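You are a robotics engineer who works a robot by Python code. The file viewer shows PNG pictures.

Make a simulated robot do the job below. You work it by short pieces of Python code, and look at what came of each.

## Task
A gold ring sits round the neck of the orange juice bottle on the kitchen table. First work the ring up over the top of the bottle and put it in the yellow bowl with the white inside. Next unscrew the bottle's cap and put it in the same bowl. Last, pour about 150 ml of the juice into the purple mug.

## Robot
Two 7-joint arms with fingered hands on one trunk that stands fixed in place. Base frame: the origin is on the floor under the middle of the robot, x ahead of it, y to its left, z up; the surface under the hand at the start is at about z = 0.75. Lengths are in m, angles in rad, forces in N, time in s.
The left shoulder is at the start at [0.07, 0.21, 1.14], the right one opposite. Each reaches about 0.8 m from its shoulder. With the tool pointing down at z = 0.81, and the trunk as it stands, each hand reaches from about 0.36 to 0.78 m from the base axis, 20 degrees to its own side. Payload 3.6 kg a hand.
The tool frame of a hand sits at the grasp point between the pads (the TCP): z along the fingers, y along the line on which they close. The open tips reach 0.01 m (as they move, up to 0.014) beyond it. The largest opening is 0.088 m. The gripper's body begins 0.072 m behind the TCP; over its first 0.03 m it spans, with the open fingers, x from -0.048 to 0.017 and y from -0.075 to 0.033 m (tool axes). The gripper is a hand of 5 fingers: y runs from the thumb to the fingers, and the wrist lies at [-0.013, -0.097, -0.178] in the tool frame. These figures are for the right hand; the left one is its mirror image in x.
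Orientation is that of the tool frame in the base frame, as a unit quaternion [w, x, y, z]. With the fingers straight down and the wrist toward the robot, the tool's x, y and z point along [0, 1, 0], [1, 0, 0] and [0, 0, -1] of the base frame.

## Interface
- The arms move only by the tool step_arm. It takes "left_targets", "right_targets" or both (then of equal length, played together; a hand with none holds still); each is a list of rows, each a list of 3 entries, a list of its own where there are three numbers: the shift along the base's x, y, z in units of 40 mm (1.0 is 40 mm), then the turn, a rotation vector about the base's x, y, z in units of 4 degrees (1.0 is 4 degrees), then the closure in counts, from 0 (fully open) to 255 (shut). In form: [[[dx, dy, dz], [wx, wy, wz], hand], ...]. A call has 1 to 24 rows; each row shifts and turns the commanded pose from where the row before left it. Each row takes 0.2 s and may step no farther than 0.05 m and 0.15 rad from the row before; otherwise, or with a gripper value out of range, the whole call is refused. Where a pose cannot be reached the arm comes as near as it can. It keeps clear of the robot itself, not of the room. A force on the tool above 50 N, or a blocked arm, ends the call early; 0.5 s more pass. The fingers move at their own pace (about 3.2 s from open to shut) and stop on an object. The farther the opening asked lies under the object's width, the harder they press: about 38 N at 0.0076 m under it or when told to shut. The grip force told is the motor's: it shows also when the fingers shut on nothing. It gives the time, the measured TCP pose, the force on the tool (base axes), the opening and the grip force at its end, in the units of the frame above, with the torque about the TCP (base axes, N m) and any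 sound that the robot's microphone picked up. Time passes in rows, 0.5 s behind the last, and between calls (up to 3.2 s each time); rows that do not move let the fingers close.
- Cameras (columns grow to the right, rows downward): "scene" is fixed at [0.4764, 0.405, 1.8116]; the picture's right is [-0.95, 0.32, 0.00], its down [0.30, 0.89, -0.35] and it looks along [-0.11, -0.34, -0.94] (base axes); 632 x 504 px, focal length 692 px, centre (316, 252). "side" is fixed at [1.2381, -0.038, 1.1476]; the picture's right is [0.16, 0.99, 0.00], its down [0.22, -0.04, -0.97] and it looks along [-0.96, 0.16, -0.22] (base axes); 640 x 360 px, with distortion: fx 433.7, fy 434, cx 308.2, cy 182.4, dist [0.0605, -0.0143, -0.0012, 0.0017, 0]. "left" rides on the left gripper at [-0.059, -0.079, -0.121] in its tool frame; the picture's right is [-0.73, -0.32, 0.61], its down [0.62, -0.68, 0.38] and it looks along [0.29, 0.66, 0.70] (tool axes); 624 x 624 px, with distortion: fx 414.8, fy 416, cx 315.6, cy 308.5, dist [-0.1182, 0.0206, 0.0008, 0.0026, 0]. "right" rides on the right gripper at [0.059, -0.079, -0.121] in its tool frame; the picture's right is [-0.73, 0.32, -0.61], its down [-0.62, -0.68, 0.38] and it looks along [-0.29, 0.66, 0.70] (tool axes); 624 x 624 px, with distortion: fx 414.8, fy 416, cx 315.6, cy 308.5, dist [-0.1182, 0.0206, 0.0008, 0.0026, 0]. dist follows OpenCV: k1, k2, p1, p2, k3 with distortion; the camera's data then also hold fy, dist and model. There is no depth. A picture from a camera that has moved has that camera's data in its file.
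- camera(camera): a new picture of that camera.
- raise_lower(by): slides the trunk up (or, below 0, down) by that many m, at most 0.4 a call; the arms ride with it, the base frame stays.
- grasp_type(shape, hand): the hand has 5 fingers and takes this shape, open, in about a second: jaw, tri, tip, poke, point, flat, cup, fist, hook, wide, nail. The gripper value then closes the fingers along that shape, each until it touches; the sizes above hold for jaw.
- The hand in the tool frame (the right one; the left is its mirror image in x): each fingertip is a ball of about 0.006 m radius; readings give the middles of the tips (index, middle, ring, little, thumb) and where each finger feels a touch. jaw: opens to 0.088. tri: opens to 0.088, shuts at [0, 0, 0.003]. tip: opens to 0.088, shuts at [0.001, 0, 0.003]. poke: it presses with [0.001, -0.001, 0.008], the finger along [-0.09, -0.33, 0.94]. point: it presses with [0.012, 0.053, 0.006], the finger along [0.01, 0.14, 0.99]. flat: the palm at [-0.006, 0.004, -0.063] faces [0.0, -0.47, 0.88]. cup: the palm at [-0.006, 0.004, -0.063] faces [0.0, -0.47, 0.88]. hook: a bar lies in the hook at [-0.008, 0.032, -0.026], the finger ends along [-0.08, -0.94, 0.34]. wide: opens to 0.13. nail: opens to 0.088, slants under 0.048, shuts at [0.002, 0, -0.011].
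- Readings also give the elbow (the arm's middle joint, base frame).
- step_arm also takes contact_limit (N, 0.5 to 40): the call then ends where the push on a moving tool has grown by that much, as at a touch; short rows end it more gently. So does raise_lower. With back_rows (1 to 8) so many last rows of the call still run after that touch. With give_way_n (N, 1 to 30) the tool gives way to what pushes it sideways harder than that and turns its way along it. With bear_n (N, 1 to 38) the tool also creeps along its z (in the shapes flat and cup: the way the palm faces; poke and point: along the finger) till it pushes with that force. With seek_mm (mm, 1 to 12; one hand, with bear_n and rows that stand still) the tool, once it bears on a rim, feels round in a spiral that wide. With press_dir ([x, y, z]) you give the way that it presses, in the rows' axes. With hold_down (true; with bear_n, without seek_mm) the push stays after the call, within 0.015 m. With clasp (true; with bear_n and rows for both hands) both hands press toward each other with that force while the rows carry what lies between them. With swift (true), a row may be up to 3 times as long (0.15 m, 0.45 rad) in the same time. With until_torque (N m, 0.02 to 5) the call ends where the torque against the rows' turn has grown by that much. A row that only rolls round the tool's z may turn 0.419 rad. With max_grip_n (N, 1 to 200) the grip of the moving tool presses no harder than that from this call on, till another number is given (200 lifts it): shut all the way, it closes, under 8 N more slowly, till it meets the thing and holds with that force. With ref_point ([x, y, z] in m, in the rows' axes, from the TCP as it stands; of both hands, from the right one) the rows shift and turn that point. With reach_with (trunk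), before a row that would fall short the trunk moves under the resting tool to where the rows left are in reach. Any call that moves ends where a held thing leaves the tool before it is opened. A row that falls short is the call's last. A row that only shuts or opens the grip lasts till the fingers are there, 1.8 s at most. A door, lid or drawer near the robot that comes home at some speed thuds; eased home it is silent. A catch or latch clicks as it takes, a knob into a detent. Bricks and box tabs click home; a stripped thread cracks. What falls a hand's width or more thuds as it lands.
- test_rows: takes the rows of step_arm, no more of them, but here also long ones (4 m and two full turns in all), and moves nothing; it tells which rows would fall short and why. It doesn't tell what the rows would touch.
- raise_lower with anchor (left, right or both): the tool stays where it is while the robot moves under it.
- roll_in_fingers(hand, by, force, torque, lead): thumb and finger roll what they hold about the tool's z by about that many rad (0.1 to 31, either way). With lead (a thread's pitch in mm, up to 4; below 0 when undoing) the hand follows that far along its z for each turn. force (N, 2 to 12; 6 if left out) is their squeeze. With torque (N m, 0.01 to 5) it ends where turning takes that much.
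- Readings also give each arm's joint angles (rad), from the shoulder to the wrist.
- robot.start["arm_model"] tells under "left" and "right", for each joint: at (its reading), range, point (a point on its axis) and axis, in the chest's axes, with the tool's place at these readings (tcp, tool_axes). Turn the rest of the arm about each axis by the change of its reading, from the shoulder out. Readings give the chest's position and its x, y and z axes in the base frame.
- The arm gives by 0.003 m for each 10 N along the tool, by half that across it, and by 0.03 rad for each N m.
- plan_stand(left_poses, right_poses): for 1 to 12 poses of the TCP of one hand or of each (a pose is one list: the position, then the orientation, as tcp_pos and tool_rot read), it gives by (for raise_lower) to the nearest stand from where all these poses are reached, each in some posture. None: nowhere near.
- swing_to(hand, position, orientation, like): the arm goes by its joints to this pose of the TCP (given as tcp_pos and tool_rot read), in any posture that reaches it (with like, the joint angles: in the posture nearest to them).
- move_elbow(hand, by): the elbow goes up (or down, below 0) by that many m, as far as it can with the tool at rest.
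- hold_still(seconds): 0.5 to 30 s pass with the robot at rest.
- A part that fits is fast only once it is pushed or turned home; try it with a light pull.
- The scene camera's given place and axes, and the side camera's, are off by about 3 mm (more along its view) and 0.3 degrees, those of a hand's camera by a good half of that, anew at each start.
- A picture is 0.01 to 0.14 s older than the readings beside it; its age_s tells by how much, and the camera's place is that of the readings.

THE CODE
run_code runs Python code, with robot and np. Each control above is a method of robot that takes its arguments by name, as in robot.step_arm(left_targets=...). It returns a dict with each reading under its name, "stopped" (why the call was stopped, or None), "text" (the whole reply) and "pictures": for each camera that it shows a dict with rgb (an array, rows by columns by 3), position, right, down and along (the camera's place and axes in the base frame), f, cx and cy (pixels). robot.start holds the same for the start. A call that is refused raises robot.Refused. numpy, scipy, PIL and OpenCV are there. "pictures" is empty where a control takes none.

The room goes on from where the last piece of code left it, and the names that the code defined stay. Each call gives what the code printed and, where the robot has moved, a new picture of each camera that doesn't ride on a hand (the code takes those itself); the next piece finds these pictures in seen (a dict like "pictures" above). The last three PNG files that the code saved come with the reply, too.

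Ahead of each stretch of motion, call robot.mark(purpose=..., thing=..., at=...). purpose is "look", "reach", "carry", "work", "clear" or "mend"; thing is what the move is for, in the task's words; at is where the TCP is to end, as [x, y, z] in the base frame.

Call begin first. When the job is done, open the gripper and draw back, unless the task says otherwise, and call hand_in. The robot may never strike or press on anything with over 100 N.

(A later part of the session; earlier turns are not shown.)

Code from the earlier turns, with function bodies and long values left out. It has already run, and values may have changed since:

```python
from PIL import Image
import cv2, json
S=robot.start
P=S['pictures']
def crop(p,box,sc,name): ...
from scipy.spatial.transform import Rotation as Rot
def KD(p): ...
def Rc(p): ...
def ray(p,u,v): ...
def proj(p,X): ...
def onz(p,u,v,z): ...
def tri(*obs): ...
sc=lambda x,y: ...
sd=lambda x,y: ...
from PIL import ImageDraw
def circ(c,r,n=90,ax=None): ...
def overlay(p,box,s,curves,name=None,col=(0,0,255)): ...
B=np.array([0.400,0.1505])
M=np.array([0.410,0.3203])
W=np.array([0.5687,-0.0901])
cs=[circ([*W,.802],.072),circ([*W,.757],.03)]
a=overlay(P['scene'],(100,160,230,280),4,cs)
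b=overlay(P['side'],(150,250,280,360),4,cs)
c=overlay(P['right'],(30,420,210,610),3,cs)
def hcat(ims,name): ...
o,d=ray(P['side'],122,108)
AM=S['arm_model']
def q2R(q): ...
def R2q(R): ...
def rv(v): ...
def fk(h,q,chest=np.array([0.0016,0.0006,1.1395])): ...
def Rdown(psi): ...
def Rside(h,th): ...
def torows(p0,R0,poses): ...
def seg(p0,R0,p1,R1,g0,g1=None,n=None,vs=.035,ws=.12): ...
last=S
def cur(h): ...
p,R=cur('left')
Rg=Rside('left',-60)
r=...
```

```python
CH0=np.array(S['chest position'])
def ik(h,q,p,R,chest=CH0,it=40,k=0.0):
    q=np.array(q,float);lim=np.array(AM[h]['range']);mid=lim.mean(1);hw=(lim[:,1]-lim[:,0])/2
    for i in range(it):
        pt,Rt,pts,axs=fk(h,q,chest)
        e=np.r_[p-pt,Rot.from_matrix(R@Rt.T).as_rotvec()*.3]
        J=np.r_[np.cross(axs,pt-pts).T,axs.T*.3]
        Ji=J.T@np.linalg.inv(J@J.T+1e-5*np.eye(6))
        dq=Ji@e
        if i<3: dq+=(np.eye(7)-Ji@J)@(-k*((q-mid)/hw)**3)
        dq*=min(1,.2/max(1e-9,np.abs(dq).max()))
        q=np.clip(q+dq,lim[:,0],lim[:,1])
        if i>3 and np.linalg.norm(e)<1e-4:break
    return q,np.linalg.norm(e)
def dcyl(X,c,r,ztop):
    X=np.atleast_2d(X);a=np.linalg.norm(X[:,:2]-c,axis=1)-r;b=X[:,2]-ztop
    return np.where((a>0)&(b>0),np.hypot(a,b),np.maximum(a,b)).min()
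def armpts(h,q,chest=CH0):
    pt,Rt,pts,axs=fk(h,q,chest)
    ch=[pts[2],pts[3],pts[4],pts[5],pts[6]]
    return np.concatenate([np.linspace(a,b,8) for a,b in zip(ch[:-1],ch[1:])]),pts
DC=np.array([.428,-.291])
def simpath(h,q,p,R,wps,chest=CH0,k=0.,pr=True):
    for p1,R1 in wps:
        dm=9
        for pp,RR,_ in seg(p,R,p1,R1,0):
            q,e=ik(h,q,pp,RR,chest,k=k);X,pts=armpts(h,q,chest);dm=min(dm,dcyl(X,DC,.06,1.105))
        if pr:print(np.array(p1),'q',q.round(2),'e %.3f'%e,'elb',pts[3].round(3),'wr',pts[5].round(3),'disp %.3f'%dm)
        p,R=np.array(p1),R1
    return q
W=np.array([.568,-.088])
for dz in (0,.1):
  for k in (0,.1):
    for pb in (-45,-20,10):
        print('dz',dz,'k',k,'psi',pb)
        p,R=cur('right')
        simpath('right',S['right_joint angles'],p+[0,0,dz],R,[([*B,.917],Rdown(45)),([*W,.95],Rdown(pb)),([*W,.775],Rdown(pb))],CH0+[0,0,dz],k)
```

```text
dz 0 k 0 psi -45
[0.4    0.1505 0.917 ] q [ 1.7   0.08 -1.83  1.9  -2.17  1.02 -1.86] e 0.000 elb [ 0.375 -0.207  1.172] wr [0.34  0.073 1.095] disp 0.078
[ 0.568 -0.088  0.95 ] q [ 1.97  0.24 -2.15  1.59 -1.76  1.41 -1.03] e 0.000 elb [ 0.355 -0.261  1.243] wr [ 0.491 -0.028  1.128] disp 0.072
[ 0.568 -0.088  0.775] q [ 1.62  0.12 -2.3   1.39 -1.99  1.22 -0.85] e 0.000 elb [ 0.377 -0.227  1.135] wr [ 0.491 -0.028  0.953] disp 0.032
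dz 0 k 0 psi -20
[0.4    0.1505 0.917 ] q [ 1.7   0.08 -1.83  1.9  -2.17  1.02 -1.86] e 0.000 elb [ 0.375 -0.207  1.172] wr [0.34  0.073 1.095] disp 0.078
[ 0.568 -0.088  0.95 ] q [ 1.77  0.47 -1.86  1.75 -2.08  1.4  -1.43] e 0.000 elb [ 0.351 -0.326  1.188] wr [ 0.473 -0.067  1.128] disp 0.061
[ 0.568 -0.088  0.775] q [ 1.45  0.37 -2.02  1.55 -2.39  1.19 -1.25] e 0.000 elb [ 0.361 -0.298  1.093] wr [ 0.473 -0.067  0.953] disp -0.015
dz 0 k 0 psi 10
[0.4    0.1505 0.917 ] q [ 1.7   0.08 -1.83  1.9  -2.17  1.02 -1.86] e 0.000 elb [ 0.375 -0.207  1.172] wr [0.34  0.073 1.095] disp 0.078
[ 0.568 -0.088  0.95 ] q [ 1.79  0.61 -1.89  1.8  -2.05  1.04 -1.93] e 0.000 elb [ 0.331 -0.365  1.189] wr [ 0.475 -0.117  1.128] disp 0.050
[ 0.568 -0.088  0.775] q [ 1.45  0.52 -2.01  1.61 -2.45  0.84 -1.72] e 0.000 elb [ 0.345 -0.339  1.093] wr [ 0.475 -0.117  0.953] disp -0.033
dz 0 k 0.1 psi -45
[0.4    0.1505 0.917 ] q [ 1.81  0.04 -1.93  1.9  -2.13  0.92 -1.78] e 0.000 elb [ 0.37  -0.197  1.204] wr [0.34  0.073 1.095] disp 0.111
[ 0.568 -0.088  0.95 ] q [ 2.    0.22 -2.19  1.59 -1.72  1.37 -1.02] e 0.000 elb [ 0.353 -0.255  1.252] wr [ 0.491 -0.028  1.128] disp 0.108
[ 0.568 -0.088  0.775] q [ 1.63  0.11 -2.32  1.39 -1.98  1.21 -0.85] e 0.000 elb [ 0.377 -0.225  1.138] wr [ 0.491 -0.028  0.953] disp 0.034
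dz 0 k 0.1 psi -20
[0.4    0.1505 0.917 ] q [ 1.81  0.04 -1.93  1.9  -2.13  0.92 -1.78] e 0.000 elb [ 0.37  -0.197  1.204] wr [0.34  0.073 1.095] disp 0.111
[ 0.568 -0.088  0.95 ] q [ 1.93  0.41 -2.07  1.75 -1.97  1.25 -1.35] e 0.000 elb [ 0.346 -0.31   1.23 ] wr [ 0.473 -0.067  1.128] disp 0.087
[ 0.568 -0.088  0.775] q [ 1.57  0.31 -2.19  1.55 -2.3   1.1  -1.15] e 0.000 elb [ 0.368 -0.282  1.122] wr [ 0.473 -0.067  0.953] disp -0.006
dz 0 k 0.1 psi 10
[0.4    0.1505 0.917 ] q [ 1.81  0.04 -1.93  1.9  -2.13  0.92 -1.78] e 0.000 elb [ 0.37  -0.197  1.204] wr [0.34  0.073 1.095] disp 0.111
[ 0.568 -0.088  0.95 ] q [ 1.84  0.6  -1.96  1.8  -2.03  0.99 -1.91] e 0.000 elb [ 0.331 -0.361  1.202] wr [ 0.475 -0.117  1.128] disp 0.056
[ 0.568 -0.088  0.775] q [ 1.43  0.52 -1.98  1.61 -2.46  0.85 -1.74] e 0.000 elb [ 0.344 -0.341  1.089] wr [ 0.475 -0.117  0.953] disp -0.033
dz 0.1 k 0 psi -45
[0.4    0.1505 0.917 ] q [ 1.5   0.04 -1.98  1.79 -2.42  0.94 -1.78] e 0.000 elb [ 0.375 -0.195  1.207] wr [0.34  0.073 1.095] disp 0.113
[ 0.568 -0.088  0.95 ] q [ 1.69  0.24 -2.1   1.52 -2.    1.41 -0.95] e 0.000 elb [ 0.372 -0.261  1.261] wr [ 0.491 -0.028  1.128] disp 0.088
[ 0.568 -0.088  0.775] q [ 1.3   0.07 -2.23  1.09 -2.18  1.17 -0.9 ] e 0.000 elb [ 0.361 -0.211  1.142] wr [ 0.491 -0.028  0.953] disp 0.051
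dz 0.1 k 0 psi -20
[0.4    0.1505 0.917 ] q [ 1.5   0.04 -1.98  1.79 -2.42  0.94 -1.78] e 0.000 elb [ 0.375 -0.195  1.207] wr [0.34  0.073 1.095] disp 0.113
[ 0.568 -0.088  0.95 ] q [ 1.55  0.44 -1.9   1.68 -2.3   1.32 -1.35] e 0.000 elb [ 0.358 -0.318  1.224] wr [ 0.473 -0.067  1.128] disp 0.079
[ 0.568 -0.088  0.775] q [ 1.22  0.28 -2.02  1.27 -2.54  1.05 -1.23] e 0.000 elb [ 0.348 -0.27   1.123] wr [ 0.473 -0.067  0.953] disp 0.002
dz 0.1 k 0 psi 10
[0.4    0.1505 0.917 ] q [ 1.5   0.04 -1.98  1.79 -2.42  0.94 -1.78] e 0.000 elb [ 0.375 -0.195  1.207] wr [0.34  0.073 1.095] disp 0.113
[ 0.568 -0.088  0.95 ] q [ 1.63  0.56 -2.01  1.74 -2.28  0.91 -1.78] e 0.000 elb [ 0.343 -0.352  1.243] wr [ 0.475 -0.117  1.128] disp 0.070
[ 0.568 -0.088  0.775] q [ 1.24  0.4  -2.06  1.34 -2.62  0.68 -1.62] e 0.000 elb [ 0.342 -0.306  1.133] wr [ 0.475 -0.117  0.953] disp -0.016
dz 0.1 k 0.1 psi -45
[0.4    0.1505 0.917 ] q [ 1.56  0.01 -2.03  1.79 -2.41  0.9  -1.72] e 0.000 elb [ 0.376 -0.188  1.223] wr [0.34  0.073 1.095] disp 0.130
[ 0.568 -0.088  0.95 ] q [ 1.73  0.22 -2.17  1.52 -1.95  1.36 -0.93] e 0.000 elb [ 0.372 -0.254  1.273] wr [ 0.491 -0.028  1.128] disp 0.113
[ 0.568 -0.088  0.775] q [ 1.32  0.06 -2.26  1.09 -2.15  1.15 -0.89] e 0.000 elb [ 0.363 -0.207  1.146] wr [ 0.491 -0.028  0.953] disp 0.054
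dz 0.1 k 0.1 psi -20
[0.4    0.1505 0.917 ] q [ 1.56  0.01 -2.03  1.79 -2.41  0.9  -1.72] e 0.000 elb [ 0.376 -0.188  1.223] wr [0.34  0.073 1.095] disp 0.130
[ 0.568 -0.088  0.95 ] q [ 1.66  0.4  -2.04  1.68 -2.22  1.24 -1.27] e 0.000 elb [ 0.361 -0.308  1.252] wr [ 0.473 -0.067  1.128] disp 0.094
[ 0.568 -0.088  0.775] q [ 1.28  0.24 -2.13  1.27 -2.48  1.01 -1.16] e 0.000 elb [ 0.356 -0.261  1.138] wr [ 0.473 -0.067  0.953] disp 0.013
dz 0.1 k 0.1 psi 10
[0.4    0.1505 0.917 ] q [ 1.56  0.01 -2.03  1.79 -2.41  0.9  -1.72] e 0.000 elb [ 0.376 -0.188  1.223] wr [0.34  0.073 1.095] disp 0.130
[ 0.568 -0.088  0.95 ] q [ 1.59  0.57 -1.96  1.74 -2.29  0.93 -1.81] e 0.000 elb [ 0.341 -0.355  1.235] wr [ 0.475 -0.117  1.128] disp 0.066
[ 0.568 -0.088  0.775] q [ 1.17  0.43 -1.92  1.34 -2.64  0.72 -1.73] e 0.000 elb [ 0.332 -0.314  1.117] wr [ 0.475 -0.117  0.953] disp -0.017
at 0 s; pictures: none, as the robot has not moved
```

```python
rng=np.random.default_rng(0)
def allsol(h,p,R,chest=CH0,n=60):
    lim=np.array(AM[h]['range']);out=[]
    for i in range(n):
        q,e=ik(h,rng.uniform(lim[:,0],lim[:,1]),np.array(p),R,chest,it=80)
        if e<1e-3:
            X,pts=armpts(h,q,chest);out.append((pts[3][2],q,pts[3],dcyl(X,DC,.06,1.105),np.minimum(q-lim[:,0],lim[:,1]-q).min()))
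    out.sort(key=lambda a:a[0]);return out
for dz in (0,):
  for th in (80,105):
    print('dz',dz,'th',th)
    Rg=Rside('right',th)
    for o in allsol('right',np.array([*B,.84])+Rg[:,2]*.012,Rg,CH0+[0,0,dz]): print(o[1].round(2),o[2].round(3),'disp %.3f marg %.2f'%o[3:])
for dz in (0,.1):
  for k in (0,.1):
    print('dz',dz,k)
    p,R=cur('left')
    simpath('left',S['left_joint angles'],p+[0,0,dz],R,[([*B,.917],Rdown(-45)),([*W,1.0],Rdown(-50)),([*W,.775],Rdown(-50))],CH0+[0,0,dz],k)
    p,R=cur('right')
    for th in (80,105):
        Rg=Rside('right',th)
        simpath('right',S['right_joint angles'],p+[0,0,dz],R,[(np.array([*B,.86])-Rg[:,2]*.09,Rg),(np.array([*B,.84])+Rg[:,2]*.012,Rg)],CH0+[0,0,dz],k)
```

```text
6 -0.253  0.842] disp 0.210 marg 0.00
[ 0.18  0.22 -1.09  1.73 -1.18 -0.35  3.  ] [ 0.136 -0.253  0.842] disp 0.210 marg 0.00
[ 0.18  0.22 -1.09  1.73 -1.18 -0.35  3.  ] [ 0.136 -0.253  0.842] disp 0.210 marg 0.00
[-0.25 -0.19 -0.53  1.73 -1.99  0.28 -3.  ] [ 0.02  -0.137  0.844] disp 0.272 marg 0.00
[-0.25 -0.19 -0.53  1.73 -1.99  0.28 -3.  ] [ 0.02  -0.137  0.844] disp 0.272 marg 0.00
[-0.31 -0.31 -0.43  1.73  1.19 -0.4  -0.02] [ 0.006 -0.106  0.857] disp 0.272 marg 0.09
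[-0.34 -0.38 -0.37  1.73  1.19 -0.47 -0.09] [ 0.001 -0.088  0.865] disp 0.272 marg 0.02
[-0.35 -0.4  -0.35  1.73  1.19 -0.5  -0.11] [-0.001 -0.082  0.869] disp 0.272 marg 0.00
[-0.35 -0.4  -0.35  1.73  1.19 -0.5  -0.11] [-0.001 -0.082  0.869] disp 0.272 marg 0.00
[-0.35 -0.4  -0.35  1.73  1.19 -0.5  -0.11] [-0.001 -0.082  0.869] disp 0.272 marg 0.00
[-0.35 -0.4  -0.35  1.73  1.19 -0.5  -0.11] [-0.001 -0.082  0.869] disp 0.272 marg 0.00
[-0.35 -0.4  -0.35  1.73  1.19 -0.5  -0.11] [-0.001 -0.082  0.869] disp 0.272 marg 0.00
[ 0.6   0.32 -1.59  1.73  2.03  0.76  0.21] [ 0.239 -0.279  0.892] disp 0.125 marg 0.65
[ 0.64  0.32 -1.64  1.73  2.04  0.79  0.23] [ 0.248 -0.279  0.898] disp 0.119 marg 0.62
[ 0.69  0.31 -1.7   1.73  2.06  0.84  0.26] [ 0.259 -0.277  0.906] disp 0.108 marg 0.57
[ 1.01  0.21 -2.08  1.73 -0.93 -1.13 -2.66] [ 0.32  -0.25   0.966] disp 0.055 marg 0.29
[ 1.29 -0.02 -2.43  1.73 -0.7  -1.4  -2.39] [ 0.357 -0.187  1.034] disp 0.066 marg 0.01
[ 1.3  -0.03 -2.44  1.73  2.45  1.41  0.76] [ 0.358 -0.183  1.037] disp 0.068 marg 0.00
dz 0 th 105
[ 0.01 -0.04 -0.54  1.62  1.44 -0.66  0.13] [ 0.098 -0.185  0.834] disp 0.200 marg 0.37
[ 0.04  0.01 -0.59  1.62  1.49 -0.6   0.14] [ 0.107 -0.198  0.834] disp 0.196 marg 0.41
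[-0.09 -0.26 -0.3   1.62  1.26 -0.91  0.05] [ 0.071 -0.123  0.844] disp 0.208 marg 0.14
[ 0.21  0.2  -0.87  1.62  1.77 -0.33  0.1 ] [ 0.152 -0.25   0.845] disp 0.167 marg 0.60
[-0.13 -0.4  -0.17  1.62  1.16 -1.05 -0.02] [ 0.063 -0.086  0.858] disp 0.208 marg 0.00
[-0.13 -0.4  -0.17  1.62  1.16 -1.05 -0.02] [ 0.063 -0.086  0.858] disp 0.208 marg 0.00
[-0.13 -0.4  -0.17  1.62  1.16 -1.05 -0.02] [ 0.063 -0.086  0.858] disp 0.208 marg 0.00
[-0.13 -0.4  -0.17  1.62  1.16 -1.05 -0.02] [ 0.063 -0.086  0.858] disp 0.208 marg 0.00
[-0.13 -0.4  -0.17  1.62  1.16 -1.05 -0.02] [ 0.063 -0.086  0.858] disp 0.208 marg 0.00
[ 0.42  0.33 -1.16  1.62 -0.49  0.12  2.57] [ 0.202 -0.284  0.871] disp 0.129 marg 0.43
[ 0.44  0.33 -1.18  1.62  2.8  -0.11 -0.7 ] [ 0.205 -0.285  0.873] disp 0.126 marg 0.07
[ 0.44  0.34 -1.19  1.62  2.86 -0.11 -0.76] [ 0.207 -0.286  0.874] disp 0.125 marg 0.00
[ 0.44  0.34 -1.19  1.62  2.86 -0.11 -0.76] [ 0.207 -0.286  0.874] disp 0.125 marg 0.00
[ 0.46  0.34 -1.21  1.62 -0.11  0.11  2.23] [ 0.211 -0.288  0.877] disp 0.122 marg 0.74
[ 0.47  0.35 -1.23  1.62  0.06  0.11  2.07] [ 0.214 -0.289  0.879] disp 0.119 marg 0.75
[ 0.49  0.35 -1.26  1.62 -2.86 -0.11 -1.27] [ 0.219 -0.291  0.882] disp 0.116 marg 0.00
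[ 0.49  0.35 -1.26  1.62 -2.86 -0.11 -1.27] [ 0.219 -0.291  0.882] disp 0.116 marg 0.00
[ 0.51  0.36 -1.28  1.62  0.41  0.11  1.75] [ 0.222 -0.292  0.884] disp 0.113 marg 0.76
[ 0.52  0.36 -1.29  1.62 -2.64 -0.12 -1.47] [ 0.224 -0.293  0.886] disp 0.112 marg 0.22
[ 0.53  0.36 -1.31  1.62  0.57  0.12  1.61] [ 0.226 -0.293  0.887] disp 0.110 marg 0.76
[ 0.59  0.37 -1.38  1.62 -2.21 -0.17 -1.84] [ 0.238 -0.296  0.896] disp 0.101 marg 0.65
[ 1.12  0.29 -2.1   1.62 -1.41 -0.69 -2.15] [ 0.335 -0.273  0.996] disp 0.034 marg 0.47
[ 1.16  0.27 -2.14  1.62 -1.39 -0.73 -2.14] [ 0.34  -0.268  1.004] disp 0.031 marg 0.42
[ 1.16  0.26 -2.15  1.62  1.76  0.74  1.01] [ 0.34  -0.267  1.005] disp 0.031 marg 0.42
[ 1.19  0.24 -2.2   1.62 -1.35 -0.78 -2.13] [ 0.345 -0.261  1.012] disp 0.028 marg 0.37
[ 1.26  0.19 -2.29  1.62 -1.29 -0.86 -2.1 ] [ 0.354 -0.247  1.029] disp 0.026 marg 0.27
[ 1.32  0.13 -2.39  1.62 -1.24 -0.95 -2.06] [ 0.361 -0.231  1.044] disp 0.030 marg 0.18
[ 1.32  0.13 -2.39  1.62 -1.23 -0.95 -2.06] [ 0.362 -0.23   1.045] disp 0.030 marg 0.17
[ 1.43 -0.   -2.57  1.62 -1.11 -1.11 -1.98] [ 0.369 -0.194  1.072] disp 0.053 marg 0.00
dz 0 0
[0.4    0.1505 0.917 ] q [-0.83  2.21  0.52  2.38  0.99 -0.47  0.9 ] e 0.000 elb [0.229 0.447 1.253] wr [0.34  0.228 1.095] disp 0.440
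[ 0.568 -0.088  1.   ] q [-1.15  2.57  1.24  1.54  1.63 -0.73  0.46] e 0.197 elb [0.321 0.353 1.243] wr [0.525 0.144 1.23 ] disp 0.312
[ 0.568 -0.088  0.775] q [-1.15  2.57  0.85  1.61  0.77 -0.35  1.29] e 0.337 elb [0.322 0.358 1.233] wr [0.524 0.184 1.112] disp 0.380
[0.3844 0.0619 0.86  ] q [-0.18  0.32 -0.67  2.03 -2.85  0.11 -1.73] e 0.000 elb [ 0.038 -0.289  0.843] wr [ 0.258 -0.096  0.847] disp 0.025
[0.4021 0.1623 0.84  ] q [-0.11 -0.   -0.73  1.73 -2.86  0.09 -1.92] e 0.000 elb [ 0.057 -0.191  0.832] wr [0.276 0.004 0.827] disp 0.219
[0.4233 0.0636 0.86  ] q [ 0.67  0.65 -1.4   1.74 -2.59 -0.26 -1.32] e 0.000 elb [ 0.237 -0.374  0.939] wr [ 0.376 -0.133  0.847] disp -0.004
[0.3969 0.1621 0.84  ] q [ 0.52  0.36 -1.3   1.62 -2.63 -0.12 -1.48] e 0.000 elb [ 0.224 -0.293  0.886] wr [ 0.349 -0.035  0.827] disp 0.074
dz 0 0.1
[0.4    0.1505 0.917 ] q [-0.82  2.21  0.51  2.38  0.98 -0.46  0.91] e 0.000 elb [0.229 0.446 1.255] wr [0.34  0.228 1.095] disp 0.440
[ 0.568 -0.088  1.   ] q [-1.15  2.57  1.24  1.54  1.63 -0.73  0.46] e 0.197 elb [0.321 0.353 1.243] wr [0.525 0.144 1.23 ] disp 0.312
[ 0.568 -0.088  0.775] q [-1.15  2.57  0.85  1.61  0.77 -0.35  1.29] e 0.337 elb [0.322 0.358 1.233] wr [0.524 0.184 1.112] disp 0.380
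[0.3844 0.0619 0.86  ] q [-0.2   0.3  -0.65  2.03 -2.71  0.12 -1.88] e 0.000 elb [ 0.034 -0.285  0.842] wr [ 0.258 -0.096  0.847] disp 0.026
[0.4021 0.1623 0.84  ] q [-0.13 -0.02 -0.71  1.73 -2.64  0.1  -2.16] e 0.000 elb [ 0.053 -0.186  0.833] wr [0.276 0.004 0.827] disp 0.220
[0.4233 0.0636 0.86  ] q [ 0.79  0.66 -1.55  1.74 -2.27 -0.32 -1.58] e 0.000 elb [ 0.254 -0.376  0.957] wr [ 0.376 -0.133  0.847] disp -0.003
[0.3969 0.1621 0.84  ] q [ 0.61  0.38 -1.41  1.62 -2.14 -0.18 -1.9 ] e 0.000 elb [ 0.242 -0.297  0.899] wr [ 0.349 -0.035  0.827] disp 0.063
dz 0.1 0
[0.4    0.1505 0.917 ] q [-1.15  2.32  0.49  2.26  0.28 -0.44  1.46] e 0.008 elb [0.28  0.424 1.307] wr [0.342 0.228 1.099] disp 0.439
[ 0.568 -0.088  1.   ] q [-1.15  2.57  1.05  1.59  1.4  -0.51  0.68] e 0.241 elb [0.322 0.355 1.338] wr [0.525 0.156 1.268] disp 0.355
[ 0.568 -0.088  0.775] q [-1.15  2.57  0.73  1.61  0.15 -0.39  1.89] e 0.435 elb [0.322 0.36  1.33 ] wr [0.522 0.206 1.181] disp 0.408
[0.3844 0.0619 0.86  ] q [-0.1   0.33 -0.78  1.64 -2.82 -0.23 -1.73] e 0.000 elb [ 0.059 -0.29   0.942] wr [ 0.258 -0.096  0.847] disp 0.046
[0.4021 0.1623 0.84  ] q [-0.    0.02 -0.83  1.32 -2.86 -0.28 -1.82] e 0.000 elb [ 0.089 -0.196  0.932] wr [0.276 0.004 0.827] disp 0.217
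[0.4233 0.0636 0.86  ] q [ 0.62  0.5  -1.51  1.35 -2.64 -0.54 -1.33] e 0.000 elb [ 0.236 -0.332  1.011] wr [ 0.376 -0.133  0.847] disp 0.005
[0.3969 0.1621 0.84  ] q [ 0.53  0.23 -1.46  1.18 -2.64 -0.47 -1.46] e 0.000 elb [ 0.227 -0.254  0.978] wr [ 0.349 -0.035  0.827] disp 0.084
dz 0.1 0.1
[0.4    0.1505 0.917 ] q [-1.15  2.33  0.48  2.26  0.27 -0.44  1.47] e 0.007 elb [0.28  0.423 1.307] wr [0.342 0.228 1.098] disp 0.439
[ 0.568 -0.088  1.   ] q [-1.15  2.57  1.05  1.59  1.4  -0.51  0.68] e 0.241 elb [0.322 0.355 1.338] wr [0.525 0.156 1.268] disp 0.355
[ 0.568 -0.088  0.775] q [-1.15  2.57  0.73  1.61  0.15 -0.39  1.89] e 0.435 elb [0.322 0.36  1.33 ] wr [0.522 0.206 1.181] disp 0.408
[0.3844 0.0619 0.86  ] q [-0.06  0.36 -0.85  1.64 -2.57 -0.26 -1.94] e 0.000 elb [ 0.071 -0.299  0.944] wr [ 0.258 -0.096  0.847] disp 0.045
[0.4021 0.1623 0.84  ] q [ 0.09  0.09 -0.98  1.32 -2.39 -0.34 -2.17] e 0.000 elb [ 0.113 -0.214  0.935] wr [0.276 0.004 0.827] disp 0.213
[0.4233 0.0636 0.86  ] q [ 0.77  0.49 -1.75  1.35 -2.32 -0.62 -1.52] e 0.000 elb [ 0.263 -0.33   1.032] wr [ 0.376 -0.133  0.847] disp 0.005
[0.3969 0.1621 0.84  ] q [ 0.68  0.23 -1.72  1.18 -2.21 -0.57 -1.69] e 0.000 elb [ 0.259 -0.253  1.   ] wr [ 0.349 -0.035  0.827] disp 0.066
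at 0 s; pictures: none, as the robot has not moved
```

```python
from scipy.interpolate import CubicSpline
from scipy.spatial.transform import RotationSpline
def smooth(wps,vs=.035,ws=.12,g=None,ease=True):
    ps=np.array([w[0] for w in wps],float);Rs=Rot.from_matrix([w[1] for w in wps])
    d=[max(np.linalg.norm(ps[i+1]-ps[i])/vs,(Rs[i+1]*Rs[i].inv()).magnitude()/ws,1e-3) for i in range(len(wps)-1)]
    t=np.r_[0,np.cumsum(d)]
    cs=CubicSpline(t,ps,bc_type='natural');rs=RotationSpline(t,Rs)
    n=int(np.ceil(t[-1]))+(1 if ease else 0)
    w=np.ones(n)
    if ease and n>2:w[0]=w[-1]=.5
    tt=np.cumsum(w)/w.sum()*t[-1]
    gs=np.interp(tt,t,g if g is not None else np.zeros(len(t)))
    return [(cs(a),rs(a).as_matrix(),gg) for a,gg in zip(tt,gs)]
def simposes(h,q,poses,chest=CH0,k=0.,pr=False):
    dm=9;em=0
    for i,(pp,RR,_) in enumerate(poses):
        q,e=ik(h,q,pp,RR,chest,k=k);X,pts=armpts(h,q,chest);d=dcyl(X,DC,.06,1.105);dm=min(dm,d);em=max(em,e)
        if pr and (i%pr==0 or i==len(poses)-1):print(i,pp.round(3),'q',q.round(2),'e %.3f'%e,'elb',pts[3].round(3),'wr',pts[5].round(3),'disp %.3f'%d)
    return q,dm,em,pts
p,R=cur('right')
for th in (75,85):
  Rg=Rside('right',th);pre=np.array([*B,.845])-Rg[:,2]*.075
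  for V in ([.42,-.02,1.08],[.38,-.04,1.08],[.38,-.08,1.1],[.42,-.08,1.12],[.38,0,1.12]):
    for f in (.3,.5):
      Rv=rv(Rot.from_matrix(Rg@R.T).as_rotvec()*f)@R
      ps=smooth([(p,R),(V,Rv),(pre,Rg)])
      o=[simposes('right',S['right_joint angles'],ps,k=k) for k in (0,.15)]
      t=robot.test_rows(right_targets=torows(p,R,ps))['text'].split('\n')[0] if len(ps)<=24 else 'long'
      print(th,V,f,len(ps),[(a[0].round(2),round(a[1],3),round(a[2],3)) for a in o],t[:150])
```

```text
75 [0.42, -0.02, 1.08] 0.3 16 [(array([-0.29,  0.16, -0.62,  1.97, -2.74,  0.08, -2.01]), np.float64(0.051), np.float64(0.183)), (array([-0.3 ,  0.14, -0.6 ,  1.97, -2.58,  0.09, -2.19]), np.float64(0.05), np.float64(0.179))] right hand would fall short: row 8, 9, 10, 11, 12, 13, 16 (row 8: joint 4 at its end (1 is at the shoulder); short by 0.022 m and 0.087 rad; another p
75 [0.42, -0.02, 1.08] 0.5 15 [(array([-0.29,  0.15, -0.61,  1.97, -2.68,  0.09, -2.08]), np.float64(0.065), np.float64(0.073)), (array([-0.3 ,  0.14, -0.6 ,  1.97, -2.57,  0.09, -2.2 ]), np.float64(0.064), np.float64(0.067))] right hand would fall short: row 8, 9, 10, 11, 12 (row 8: joint 4 at its end (1 is at the shoulder); short by 0.02 m and 0.07 rad; another posture of 
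75 [0.38, -0.04, 1.08] 0.3 17 [(array([ 1.66, -0.4 , -2.57,  2.13, -2.86,  1.41,  1.54]), np.float64(0.008), np.float64(0.371)), (array([ 1.66, -0.4 , -2.57,  2.14, -2.86,  1.41,  1.53]), np.float64(0.015), np.float64(0.415))] right hand would fall short: row 7, 8, 9, 10, 11, 12, 13, 14, 15 (row 7: joint 4 at its end (1 is at the shoulder); short by 0.008 m and 0.017 rad; an
75 [0.38, -0.04, 1.08] 0.5 16 [(array([-0.29,  0.15, -0.61,  1.97, -2.7 ,  0.08, -2.06]), np.float64(0.079), np.float64(0.174)), (array([-0.3 ,  0.14, -0.6 ,  1.97, -2.56,  0.09, -2.21]), np.float64(0.08), np.float64(0.167))] right hand would fall short: row 7, 8, 9, 10, 11, 12, 13 (row 7: joint 4 at its end (1 is at the shoulder); short by 0.02 m and 0.07 rad; another post
75 [0.38, -0.08, 1.1] 0.3 17 [(array([-0.29,  0.16, -0.62,  1.97, -2.74,  0.08, -2.01]), np.float64(0.063), np.float64(0.206)), (array([-0.3 ,  0.14, -0.6 ,  1.97, -2.57,  0.09, -2.2 ]), np.float64(0.063), np.float64(0.186))] right hand would fall short: row 7, 8, 9, 10, 11, 12, 13, 14, 15, 16 (row 7: joint 4 at its end (1 is at the shoulder); short by 0.011 m and 0.035 rad
75 [0.38, -0.08, 1.1] 0.5 17 [(array([-0.29,  0.16, -0.62,  1.97, -2.79,  0.08, -1.96]), np.float64(0.033), np.float64(0.197)), (array([-0.3 ,  0.14, -0.6 ,  1.97, -2.58,  0.09, -2.18]), np.float64(0.033), np.float64(0.192))] right hand would fall short: row 7, 8, 9, 10, 11, 12, 13, 14, 15 (row 7: joint 4 at its end (1 is at the shoulder); short by 0.019 m and 0.07 rad; ano
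75 [0.42, -0.08, 1.12] 0.3 16 [(array([-0.29,  0.16, -0.62,  1.97, -2.74,  0.08, -2.01]), np.float64(0.077), np.float64(0.13)), (array([-0.3 ,  0.14, -0.6 ,  1.97, -2.59,  0.09, -2.18]), np.float64(0.077), np.float64(0.129))] right hand would fall short: row 7, 8, 9, 10, 11, 12, 13, 14, 15, 16 (row 7: joint 4 at its end (1 is at the shoulder); short by 0.007 m and 0.035 rad
75 [0.42, -0.08, 1.12] 0.5 17 [(array([-0.29,  0.16, -0.62,  1.97, -2.82,  0.08, -1.93]), np.float64(0.063), np.float64(0.107)), (array([-0.3 ,  0.14, -0.6 ,  1.97, -2.61,  0.09, -2.16]), np.float64(0.063), np.float64(0.106))] right hand would fall short: row 8, 9, 10, 11, 12, 13, 14, 15, 16 (row 8: joint 4 at its end (1 is at the shoulder); short by 0.013 m and 0.052 rad; a
75 [0.38, 0, 1.12] 0.3 17 [(array([ 1.66, -0.4 , -2.57,  2.13, -2.86,  1.41,  1.54]), np.float64(0.049), np.float64(0.271)), (array([ 1.66, -0.4 , -2.57,  2.13, -2.86,  1.41,  1.54]), np.float64(0.06), np.float64(0.271))] right hand would fall short: row 8, 9, 10, 11, 12, 13, 14, 15, 16, 17 (row 8: joint 4 at its end (1 is at the shoulder); short by 0.005 m and 0.017 ra
75 [0.38, 0, 1.12] 0.5 16 [(array([ 1.66, -0.4 , -2.57,  2.13, -2.86,  1.41,  1.54]), np.float64(0.034), np.float64(0.271)), (array([ 1.66, -0.4 , -2.57,  2.13, -2.86,  1.41,  1.54]), np.float64(0.034), np.float64(0.271))] right hand would fall short: row 7, 8, 9, 10, 11, 12, 13, 14, 15, 16 (row 7: joint 4 at its end (1 is at the shoulder); short by 0.006 m and 0.017 rad
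85 [0.42, -0.02, 1.08] 0.3 16 [(array([-0.04,  0.38, -0.78,  1.92, -2.79,  0.05, -1.69]), np.float64(0.059), np.float64(0.035)), (array([-0.05,  0.36, -0.76,  1.92, -2.51,  0.06, -1.97]), np.float64(0.06), np.float64(0.035))] right hand would fall short: row 8, 9, 10, 11 (row 8: joint 4 at its end (1 is at the shoulder); short by 0.009 m and 0.035 rad; another posture of th
85 [0.42, -0.02, 1.08] 0.5 15 [(array([-0.03,  0.38, -0.78,  1.92, -2.85,  0.05, -1.63]), np.float64(0.069), np.float64(0.017)), (array([-0.05,  0.37, -0.76,  1.92, -2.56,  0.06, -1.92]), np.float64(0.069), np.float64(0.017))] right hand would fall short: row 9, 10 (row 9: joint 4 at its end (1 is at the shoulder); short by 0.031 m and 0.105 rad; another posture of the arm r
85 [0.38, -0.04, 1.08] 0.3 17 [(array([-0.04,  0.38, -0.78,  1.92, -2.78,  0.05, -1.7 ]), np.float64(0.07), np.float64(0.108)), (array([-0.05,  0.36, -0.76,  1.92, -2.5 ,  0.06, -1.98]), np.float64(0.071), np.float64(0.109))] right hand would fall short: row 8, 9, 10, 11, 12, 13 (row 8: joint 4 at its end (1 is at the shoulder); short by 0.025 m and 0.105 rad; another postu
85 [0.38, -0.04, 1.08] 0.5 16 [(array([-0.04,  0.38, -0.78,  1.92, -2.83,  0.05, -1.64]), np.float64(0.078), np.float64(0.104)), (array([-0.05,  0.36, -0.76,  1.92, -2.53,  0.06, -1.96]), np.float64(0.079), np.float64(0.104))] right hand would fall short: row 7, 8, 9, 10, 11, 12 (row 7: joint 4 at its end (1 is at the shoulder); short by 0.012 m and 0.052 rad; another postur
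85 [0.38, -0.08, 1.1] 0.3 17 [(array([-0.04,  0.38, -0.78,  1.92, -2.83,  0.05, -1.64]), np.float64(0.071), np.float64(0.137)), (array([-0.05,  0.37, -0.76,  1.92, -2.54,  0.06, -1.95]), np.float64(0.071), np.float64(0.136))] right hand would fall short: row 7, 8, 9, 10, 11, 12, 13, 14, 15 (row 7: joint 4 at its end (1 is at the shoulder); short by 0.004 m and 0.017 rad; an
85 [0.38, -0.08, 1.1] 0.5 17 [(array([-0.03,  0.38, -0.78,  1.92, -2.85,  0.05, -1.62]), np.float64(0.046), np.float64(0.135)), (array([-0.05,  0.36, -0.76,  1.92, -2.53,  0.06, -1.96]), np.float64(0.046), np.float64(0.135))] right hand would fall short: row 7, 8, 9, 10, 11, 12, 13 (row 7: joint 4 at its end (1 is at the shoulder); short by 0.01 m and 0.035 rad; another pos
85 [0.42, -0.08, 1.12] 0.3 16 [(array([-0.03,  0.38, -0.78,  1.92, -2.85,  0.05, -1.62]), np.float64(0.078), np.float64(0.085)), (array([-0.05,  0.37, -0.76,  1.92, -2.57,  0.06, -1.92]), np.float64(0.077), np.float64(0.085))] right hand would fall short: row 8, 9, 10, 11, 12, 13 (row 8: joint 4 at its end (1 is at the shoulder); short by 0.021 m and 0.087 rad; another postu
85 [0.42, -0.08, 1.12] 0.5 17 [(array([-0.03,  0.38, -0.78,  1.92, -2.86,  0.05, -1.61]), np.float64(0.071), np.float64(0.057)), (array([-0.05,  0.37, -0.76,  1.92, -2.56,  0.06, -1.92]), np.float64(0.071), np.float64(0.057))] right hand would fall short: row 9, 10, 11, 12, 13 (row 9: joint 4 at its end (1 is at the shoulder); short by 0.023 m and 0.087 rad; another posture 
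85 [0.38, 0, 1.12] 0.3 17 [(array([-0.04,  0.37, -0.77,  1.92, -2.69,  0.05, -1.79]), np.float64(0.06), np.float64(0.082)), (array([-0.05,  0.36, -0.76,  1.92, -2.48,  0.06, -2.01]), np.float64(0.061), np.float64(0.082))] right hand would fall short: row 9, 10, 11, 12, 13, 14, 15, 16 (row 9: joint 4 at its end (1 is at the shoulder); short by 0.022 m and 0.087 rad; anot
85 [0.38, 0, 1.12] 0.5 16 [(array([-0.04,  0.38, -0.78,  1.92, -2.77,  0.05, -1.7 ]), np.float64(0.064), np.float64(0.092)), (array([-0.05,  0.36, -0.76,  1.92, -2.51,  0.06, -1.98]), np.float64(0.063), np.float64(0.092))] right hand would fall short: row 8, 9, 10, 11, 12, 13 (row 8: joint 4 at its end (1 is at the shoulder); short by 0.024 m and 0.105 rad; another postu
at 0 s; pictures: scene, side
```

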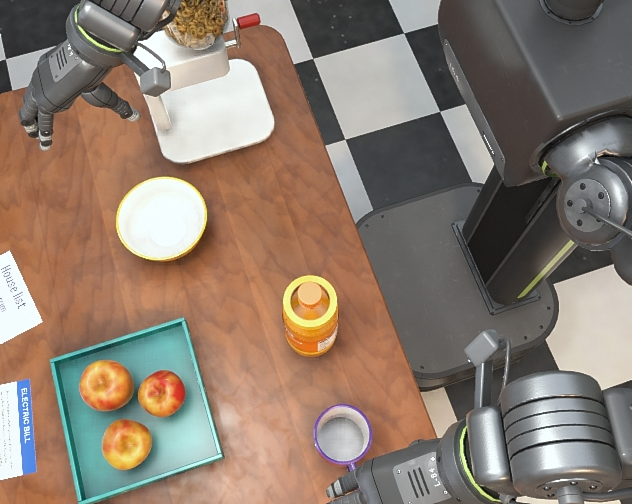

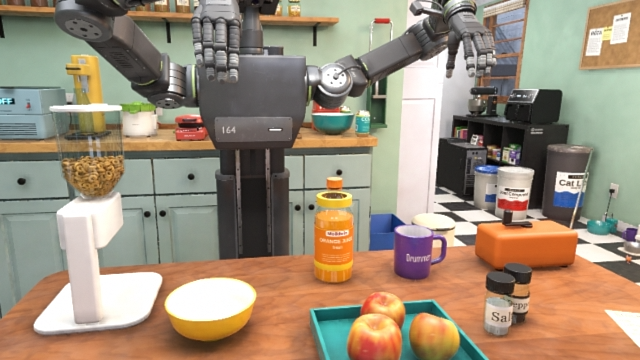

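```python
for dz in (.15,.18):
  for k in (0,):
    for pb in (-45,-30):
        print('dz',dz,'k',k,'psi',pb)
        p,R=cur('right')
        simpath('right',S['right_joint angles'],p+[0,0,dz],R,[([*B,.917],Rdown(10)),([*W,.95],Rdown(pb)),([*W,.85],Rdown(pb)),([*W,.775],Rdown(pb))],CH0+[0,0,dz],k)
dz=.17;CH=CH0+[0,0,dz]
th=-45
Rg=Rside('left',th)
sol=allsol('left',np.array([*B,.84])+Rg[:,2]*.012,Rg,CH,n=40)
for o in sol: print(o[1].round(2),o[2].round(3),'marg %.2f'%o[4])
```

```text
dz 0.15 k 0 psi -45
[0.4    0.1505 0.917 ] q [ 1.43 -0.18 -2.09  1.63 -2.43  1.28 -1.16] e 0.000 elb [ 0.361 -0.13   1.235] wr [0.307 0.121 1.095] disp 0.173
[ 0.568 -0.088  0.95 ] q [ 1.53  0.24 -2.05  1.45 -2.14  1.41 -0.95] e 0.000 elb [ 0.372 -0.259  1.264] wr [ 0.491 -0.028  1.128] disp 0.120
[ 0.568 -0.088  0.85 ] q [ 1.32  0.14 -2.12  1.18 -2.24  1.26 -0.93] e 0.000 elb [ 0.363 -0.229  1.199] wr [ 0.491 -0.028  1.028] disp 0.069
[ 0.568 -0.088  0.775] q [ 1.13  0.01 -2.15  0.84 -2.28  1.1  -0.98] e 0.000 elb [ 0.34  -0.191  1.144] wr [ 0.491 -0.028  0.953] disp 0.064
dz 0.15 k 0 psi -30
[0.4    0.1505 0.917 ] q [ 1.43 -0.18 -2.09  1.63 -2.43  1.28 -1.16] e 0.000 elb [ 0.361 -0.13   1.235] wr [0.307 0.121 1.095] disp 0.173
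[ 0.568 -0.088  0.95 ] q [ 1.55  0.32 -2.07  1.55 -2.25  1.28 -1.11] e 0.000 elb [ 0.368 -0.282  1.269] wr [ 0.478 -0.051  1.128] disp 0.111
[ 0.568 -0.088  0.85 ] q [ 1.34  0.22 -2.14  1.3  -2.37  1.14 -1.06] e 0.000 elb [ 0.362 -0.253  1.205] wr [ 0.478 -0.051  1.028] disp 0.055
[ 0.568 -0.088  0.775] q [ 1.16  0.1  -2.17  0.99 -2.42  0.99 -1.07] e 0.000 elb [ 0.344 -0.219  1.151] wr [ 0.478 -0.051  0.953] disp 0.045
dz 0.18 k 0 psi -45
[0.4    0.1505 0.917 ] q [ 1.36 -0.2  -2.13  1.56 -2.48  1.24 -1.15] e 0.000 elb [ 0.355 -0.127  1.242] wr [0.307 0.121 1.095] disp 0.182
[ 0.568 -0.088  0.95 ] q [ 1.43  0.23 -2.02  1.38 -2.22  1.41 -0.96] e 0.000 elb [ 0.369 -0.256  1.266] wr [ 0.491 -0.028  1.128] disp 0.121
[ 0.568 -0.088  0.85 ] q [ 1.22  0.11 -2.08  1.07 -2.3   1.23 -0.96] e 0.000 elb [ 0.354 -0.22   1.202] wr [ 0.491 -0.028  1.028] disp 0.075
[ 0.568 -0.088  0.775] q [ 1.01 -0.06 -2.1   0.61 -2.32  1.03 -1.06] e 0.000 elb [ 0.319 -0.168  1.145] wr [ 0.491 -0.028  0.953] disp 0.073
dz 0.18 k 0 psi -30
[0.4    0.1505 0.917 ] q [ 1.36 -0.2  -2.13  1.56 -2.48  1.24 -1.15] e 0.000 elb [ 0.355 -0.127  1.242] wr [0.307 0.121 1.095] disp 0.182
[ 0.568 -0.088  0.95 ] q [ 1.48  0.29 -2.09  1.49 -2.29  1.25 -1.09] e 0.000 elb [ 0.368 -0.275  1.279] wr [ 0.478 -0.051  1.128] disp 0.117
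[ 0.568 -0.088  0.85 ] q [ 1.27  0.18 -2.14  1.2  -2.4   1.09 -1.06] e 0.000 elb [ 0.357 -0.242  1.213] wr [ 0.478 -0.051  1.028] disp 0.064
[ 0.568 -0.088  0.775] q [ 1.07  0.04 -2.17  0.82 -2.43  0.92 -1.1 ] e 0.000 elb [ 0.331 -0.2    1.157] wr [ 0.478 -0.051  0.953] disp 0.057
[-0.34  0.16 -0.26  1.35 -2.86 -0.6  -1.73] [-0.005  0.253  1.014] marg 0.00
[-0.34  0.16 -0.26  1.35 -2.86 -0.6  -1.73] [-0.005  0.253  1.014] marg 0.00
[-0.34  0.16 -0.26  1.35 -2.86 -0.6  -1.73] [-0.005  0.253  1.014] marg 0.00
[-0.34  0.16 -0.26  1.35 -2.86 -0.6  -1.73] [-0.005  0.253  1.014] marg 0.00
[-0.33  0.19 -0.3   1.35 -2.78 -0.61 -1.79] [-0.002  0.261  1.015] marg 0.08
[-0.33 -0.24  0.29  1.35 -0.8   0.72  2.09] [-0.002  0.144  1.017] marg 0.16
[-0.25  0.37 -0.57  1.35  0.82  0.72  1.08] [0.022 0.305 1.021] marg 0.69
[-0.23  0.39 -0.61  1.35 -2.27 -0.74 -2.08] [0.026 0.311 1.022] marg 0.59
[-0.26 -0.4   0.54  1.35  2.02 -0.87 -0.9 ] [0.02  0.104 1.025] marg 0.00
[-0.26 -0.4   0.54  1.35  2.02 -0.87 -0.91] [0.02  0.104 1.025] marg 0.00
[-0.14  0.49 -0.82  1.35 -2.04 -0.85 -2.19] [0.05  0.334 1.029] marg 0.56
[ 0.47  0.61 -1.87  1.35  1.84  1.41  0.89] [0.184 0.362 1.068] marg 0.00
[ 0.47  0.61 -1.87  1.35 -1.3  -1.41 -2.25] [0.184 0.363 1.068] marg 0.00
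at 0 s; pictures: none, as the robot has not moved
```

```python
dz=.18;CH=CH0+[0,0,dz]
p,R=cur('left');p=p+[0,0,dz]
def pourpose(Rg,off,phi,tilt,lip,zg=.84,zm=.958,rn=.013):
    # off: TCP minus bottle axis point (upright, base axes)
    d=np.array([np.cos(np.radians(phi)),np.sin(np.radians(phi)),0]);ax=np.cross([0,0,1.],d)
    Rt=rv(ax*np.radians(tilt))
    l=np.array([0,0,zm-zg])+d*rn-off
    return np.array(lip)-Rt@l,Rt@Rg
for th in (-45,-55):
  Rg=Rside('left',th);pre=np.array([*B,.85])-Rg[:,2]*.075;G=np.array([*B,.84])+Rg[:,2]*.012
  for V in ([.45,.25,1.2],[.5,.25,1.25],[.5,.15,1.25],[.55,.2,1.2],[.45,.35,1.15]):
    for f in (.6,.95):
      Rv=rv(Rot.from_matrix(Rg@R.T).as_rotvec()*f)@R
      ps=smooth([(p,R),(V,Rv),(pre+[0,.01,.14],Rg),(pre,Rg)],vs=.04,ws=.13)
      o=[simposes('left',S['left_joint angles'],ps,CH,k=k) for k in (0,)]
      t=robot.test_rows(left_targets=torows(p,R,ps))['text'].split('\n')[0] if len(ps)<=24 else 'long'
      print(th,V,f,len(ps),[(a[0].round(2),round(a[2],3)) for a in o],t[:170])
th=-45;Rg=Rside('left',th);G=np.array([*B,.84])+Rg[:,2]*.012
q,e=ik('left',[-.25,.37,-.57,1.35,.82,.72,1.08],G,Rg,CH)
for phi in (60,75,88):
    print(phi)
    simpath('left',q,G,Rg,[pourpose(Rg,Rg[:,2]*.012,phi,t,[*(M-[0,d]),z]) for t,d,z in [(30,.07,.95),(60,.02,.89),(85,.015,.865)]],CH)
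p,R=cur('right')
simpath('right',S['right_joint angles'],p+[0,0,dz],R,[([*B,.95],Rdown(a)) for a in (0,-20,30,70,110,150,180)],CH)
```

```text
-45 [0.45, 0.25, 1.2] 0.6 19 [(array([ 0.18,  0.84, -1.57,  1.44, -1.58, -1.35,  3.  ]), np.float64(0.34))] left hand would fall short: row 10, 11, 13, 14, 15, 16, 17, 18, 19 (row 10: joint 4 at its end (1 is at the shoulder); short by 0.023 m and 0.087 rad; another posture of 
-45 [0.45, 0.25, 1.2] 0.95 23 [(array([ 0.19,  0.84, -1.58,  1.44, -1.58, -1.35,  3.  ]), np.float64(0.34))] every row is in reach
-45 [0.5, 0.25, 1.25] 0.6 21 [(array([-0.51,  0.02,  0.13,  1.41, -0.38,  0.72,  1.95]), np.float64(0.0))] every row is in reach
-45 [0.5, 0.25, 1.25] 0.95 25 [(array([-0.44, -0.23,  0.46,  1.41, -0.9 ,  0.88,  2.26]), np.float64(0.001))] long
-45 [0.5, 0.15, 1.25] 0.6 21 [(array([-1.15,  2.26,  0.47,  2.2 , -1.53, -1.41,  3.  ]), np.float64(0.625))] left hand would fall short: row 11, 12, 13, 14, 15, 16, 17, 18, 19, 20, 21 (row 11: joint 4 at its end (1 is at the shoulder); short by 0.034 m and 0.122 rad; another pos
-45 [0.5, 0.15, 1.25] 0.95 25 [(array([-1.15,  2.26,  0.47,  2.2 , -1.53, -1.41,  3.  ]), np.float64(0.625))] long
-45 [0.55, 0.2, 1.2] 0.6 20 [(array([-1.15,  2.26,  0.47,  2.2 , -1.53, -1.41,  3.  ]), np.float64(0.625))] left hand would fall short: row 10, 11, 12, 13, 14, 15, 16, 17, 18, 19, 20 (row 10: joint 1, 7 at its end (1 is at the shoulder); short by 0.008 m and 0.035 rad; another 
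-45 [0.55, 0.2, 1.2] 0.95 25 [(array([-1.15,  2.26,  0.47,  2.2 , -1.53, -1.41,  3.  ]), np.float64(0.625))] long
-45 [0.45, 0.35, 1.15] 0.6 19 [(array([ 2.3 ,  2.57, -2.57,  2.08,  0.52,  0.6 ,  1.03]), np.float64(0.482))] every row is in reach
-45 [0.45, 0.35, 1.15] 0.95 23 [(array([ 2.46,  2.57, -2.57,  2.06,  2.86, -0.38, -1.5 ]), np.float64(0.467))] every row is in reach
-55 [0.45, 0.25, 1.2] 0.6 18 [(array([ 0.47,  0.87, -1.95,  1.38, -1.56, -1.38,  3.  ]), np.float64(0.388))] every row is in reach
-55 [0.45, 0.25, 1.2] 0.95 23 [(array([ 2.43,  2.57, -2.57,  1.91, -0.12,  0.52,  1.8 ]), np.float64(0.404))] every row is in reach
-55 [0.5, 0.25, 1.25] 0.6 20 [(array([-0.41,  0.48, -0.35,  1.35,  0.31,  0.75,  1.62]), np.float64(0.0))] every row is in reach
-55 [0.5, 0.25, 1.25] 0.95 25 [(array([ 0.46,  0.88, -1.93,  1.38, -1.57, -1.37,  3.  ]), np.float64(0.388))] long
-55 [0.5, 0.15, 1.25] 0.6 20 [(array([-1.15,  2.22,  0.43,  2.14, -1.47, -1.41,  3.  ]), np.float64(0.607))] left hand would fall short: row 11, 12, 13, 14, 15, 16, 17, 18, 19, 20 (row 11: joint 1, 4, 7 at its end (1 is at the shoulder); short by 0.028 m and 0.087 rad; another p
-55 [0.5, 0.15, 1.25] 0.95 25 [(array([-1.15,  2.22,  0.43,  2.14, -1.47, -1.41,  3.  ]), np.float64(0.607))] long
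-55 [0.55, 0.2, 1.2] 0.6 20 [(array([-1.15,  2.22,  0.43,  2.14, -1.47, -1.41,  3.  ]), np.float64(0.607))] left hand would fall short: row 13, 14, 15, 16, 17, 18, 19, 20 (row 13: joint 1, 6 at its end (1 is at the shoulder); short by 0.021 m and 0.052 rad; another posture of t
-55 [0.55, 0.2, 1.2] 0.95 24 [(array([-1.15,  2.22,  0.43,  2.14, -1.47, -1.41,  3.  ]), np.float64(0.607))] left hand would fall short: row 16, 17, 18, 19, 20, 21, 22, 23, 24 (row 16: joint 1, 6 at its end (1 is at the shoulder); short by 0.018 m and 0.0 rad; another posture of
-55 [0.45, 0.35, 1.15] 0.6 18 [(array([ 2.46,  2.57, -2.57,  1.91,  2.86, -0.51, -1.22]), np.float64(0.4))] left hand would fall short: row 10 (row 10: joint 3 at its end (1 is at the shoulder); short by 0.005 m and 0.017 rad; another posture of the arm reaches the last pose; w
-55 [0.45, 0.35, 1.15] 0.95 23 [(array([ 2.46,  2.57, -2.57,  1.91,  2.86, -0.51, -1.22]), np.float64(0.4))] left hand would fall short: row 13, 14, 15, 16, 17, 18, 19, 20, 21, 22, 23 (row 13: joint 3, 5 at its end (1 is at the shoulder); short by 0.019 m and 0.035 rad; another 
60
[0.3836 0.1813 0.8559] q [-0.36  0.53 -0.55  1.55  1.05  0.54  1.43] e 0.000 elb [-0.004  0.352  1.057] wr [0.189 0.239 0.869] disp 0.456
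[0.3649 0.199  0.8449] q [-0.35  0.7  -0.66  1.61  1.19  0.45  1.91] e 0.000 elb [0.005 0.393 1.081] wr [0.177 0.267 0.88 ] disp 0.497
[0.3606 0.1965 0.8708] q [-0.34  0.85 -0.72  1.77  1.3   0.35  2.29] e 0.000 elb [0.018 0.428 1.109] wr [0.182 0.28  0.917] disp 0.519
75
[0.4005 0.1747 0.8573] q [-0.25  0.48 -0.64  1.4   0.97  0.71  1.56] e 0.000 elb [0.022 0.337 1.043] wr [0.204 0.225 0.844] disp 0.454
[0.3911 0.1897 0.8475] q [-0.22  0.55 -0.76  1.37  1.04  0.75  2.08] e 0.000 elb [0.032 0.353 1.05 ] wr [0.193 0.234 0.837] disp 0.477
[0.3892 0.1875 0.8736] q [-0.24  0.63 -0.78  1.55  1.16  0.69  2.39] e 0.000 elb [0.027 0.373 1.062] wr [0.191 0.228 0.868] disp 0.478
88
[0.4161 0.1727 0.8584] q [-0.16  0.43 -0.69  1.24  0.89  0.86  1.65] e 0.000 elb [0.046 0.32  1.033] wr [0.221 0.217 0.822] disp 0.452
[0.4148 0.1873 0.8493] q [-0.08  0.39 -0.79  1.09  0.94  1.01  2.19] e 0.000 elb [0.065 0.307 1.028] wr [0.219 0.208 0.799] disp 0.458
[0.4146 0.1857 0.8758] q [-0.12  0.41 -0.79  1.26  1.05  0.99  2.46] e 0.000 elb [0.054 0.312 1.03 ] wr [0.218 0.184 0.825] disp 0.438
[0.4    0.1505 0.95  ] q [ 1.44 -0.24 -2.1   1.58 -2.34  1.36 -1.03] e 0.000 elb [ 0.357 -0.114  1.268] wr [0.303 0.138 1.128] disp 0.209
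[0.4    0.1505 0.95  ] q [ 1.52 -0.4  -2.18  1.44 -2.05  1.41 -0.75] e 0.000 elb [ 0.341 -0.07   1.29 ] wr [0.305 0.172 1.128] disp 0.217
[0.4    0.1505 0.95  ] q [ 1.67 -0.24 -2.31  1.7  -2.43  0.88 -1.16] e 0.000 elb [ 0.362 -0.117  1.329] wr [0.322 0.091 1.128] disp 0.249
[0.4    0.1505 0.95  ] q [ 1.75 -0.19 -2.43  1.64 -2.65  0.27 -1.52] e 0.000 elb [ 0.366 -0.134  1.351] wr [0.379 0.055 1.128] disp 0.240
[0.4    0.1505 0.95  ] q [ 1.74 -0.28 -2.55  1.35 -2.86 -0.41 -1.8 ] e 0.000 elb [ 0.359 -0.111  1.346] wr [0.445 0.064 1.128] disp 0.241
[0.4    0.1505 0.95  ] q [ 1.63 -0.4  -2.57  0.88 -2.86 -1.08 -2.16] e 0.095 elb [ 0.346 -0.077  1.313] wr [0.504 0.108 1.15 ] disp 0.257
[0.4    0.1505 0.95  ] q [ 1.4  -0.4  -2.57  0.29 -2.86 -1.41 -2.44] e 0.245 elb [ 0.337 -0.077  1.25 ] wr [0.578 0.064 1.161] disp 0.224
at 0 s; pictures: scene, side
```

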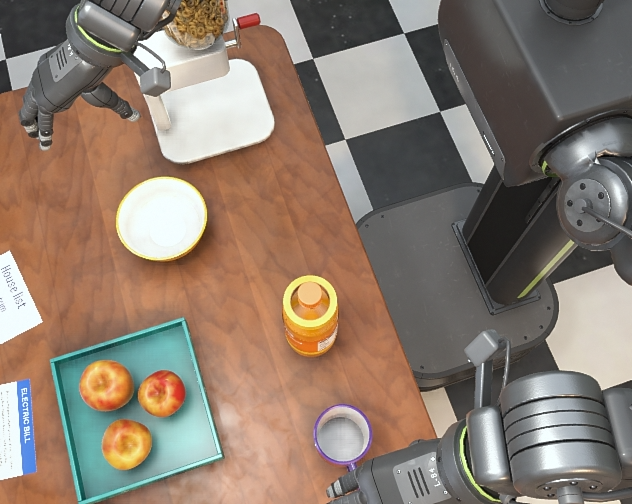

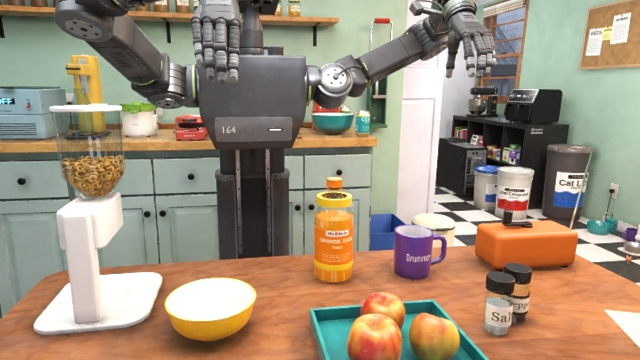

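```python
th=-45;Rg=Rside('left',th);G=np.array([*B,.84])+Rg[:,2]*.012
pre=np.array([*B,.875])-Rg[:,2]*.085
q0=np.array(S['left_joint angles'])
q1,e=ik('left',[-.35,.6,-.5,1.5,.9,.6,1.08],pre,Rg,CH);print(q1,e,pre)
for a in np.linspace(0,1,11):
    pt,Rt,pts,_=fk('left',q0+(q1-q0)*a,CH);print(pt.round(3),Rt[:,2].round(2),pts[3].round(3),pts[5].round(3))
```

```text
[-0.4776  0.5884 -0.5182  1.5524  0.8704  0.8108  1.1319] 1.0206009709530903e-11 [0.3399 0.2106 0.875 ]
[0.403 0.396 1.347] [ 0.  0. -1.] [0.034 0.488 1.448] [0.306 0.408 1.525]
[0.456 0.395 1.303] [ 0.1  -0.16 -0.98] [0.063 0.504 1.412] [0.341 0.433 1.466]
[0.497 0.393 1.252] [ 0.19 -0.31 -0.93] [0.084 0.513 1.37 ] [0.368 0.45  1.398]
[0.526 0.387 1.195] [ 0.27 -0.44 -0.85] [0.097 0.516 1.324] [0.384 0.459 1.321]
[0.54  0.378 1.135] [ 0.35 -0.55 -0.76] [0.102 0.513 1.277] [0.387 0.459 1.241]
[0.539 0.364 1.074] [ 0.42 -0.63 -0.65] [0.097 0.503 1.23 ] [0.376 0.45  1.159]
[0.523 0.345 1.015] [ 0.49 -0.69 -0.53] [0.084 0.487 1.186] [0.351 0.431 1.08 ]
[0.493 0.319 0.963] [ 0.55 -0.73 -0.41] [0.064 0.465 1.147] [0.313 0.403 1.008]
[0.45  0.288 0.92 ] [ 0.61 -0.74 -0.28] [0.037 0.437 1.115] [0.265 0.365 0.946]
[0.398 0.251 0.89 ] [ 0.66 -0.74 -0.14] [0.005 0.405 1.09 ] [0.208 0.32  0.897]
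[0.34  0.211 0.875] [ 0.71 -0.71  0.  ] [-0.029  0.368  1.075] [0.146 0.268 0.862]
at 0 s; pictures: none, as the robot has not moved
```

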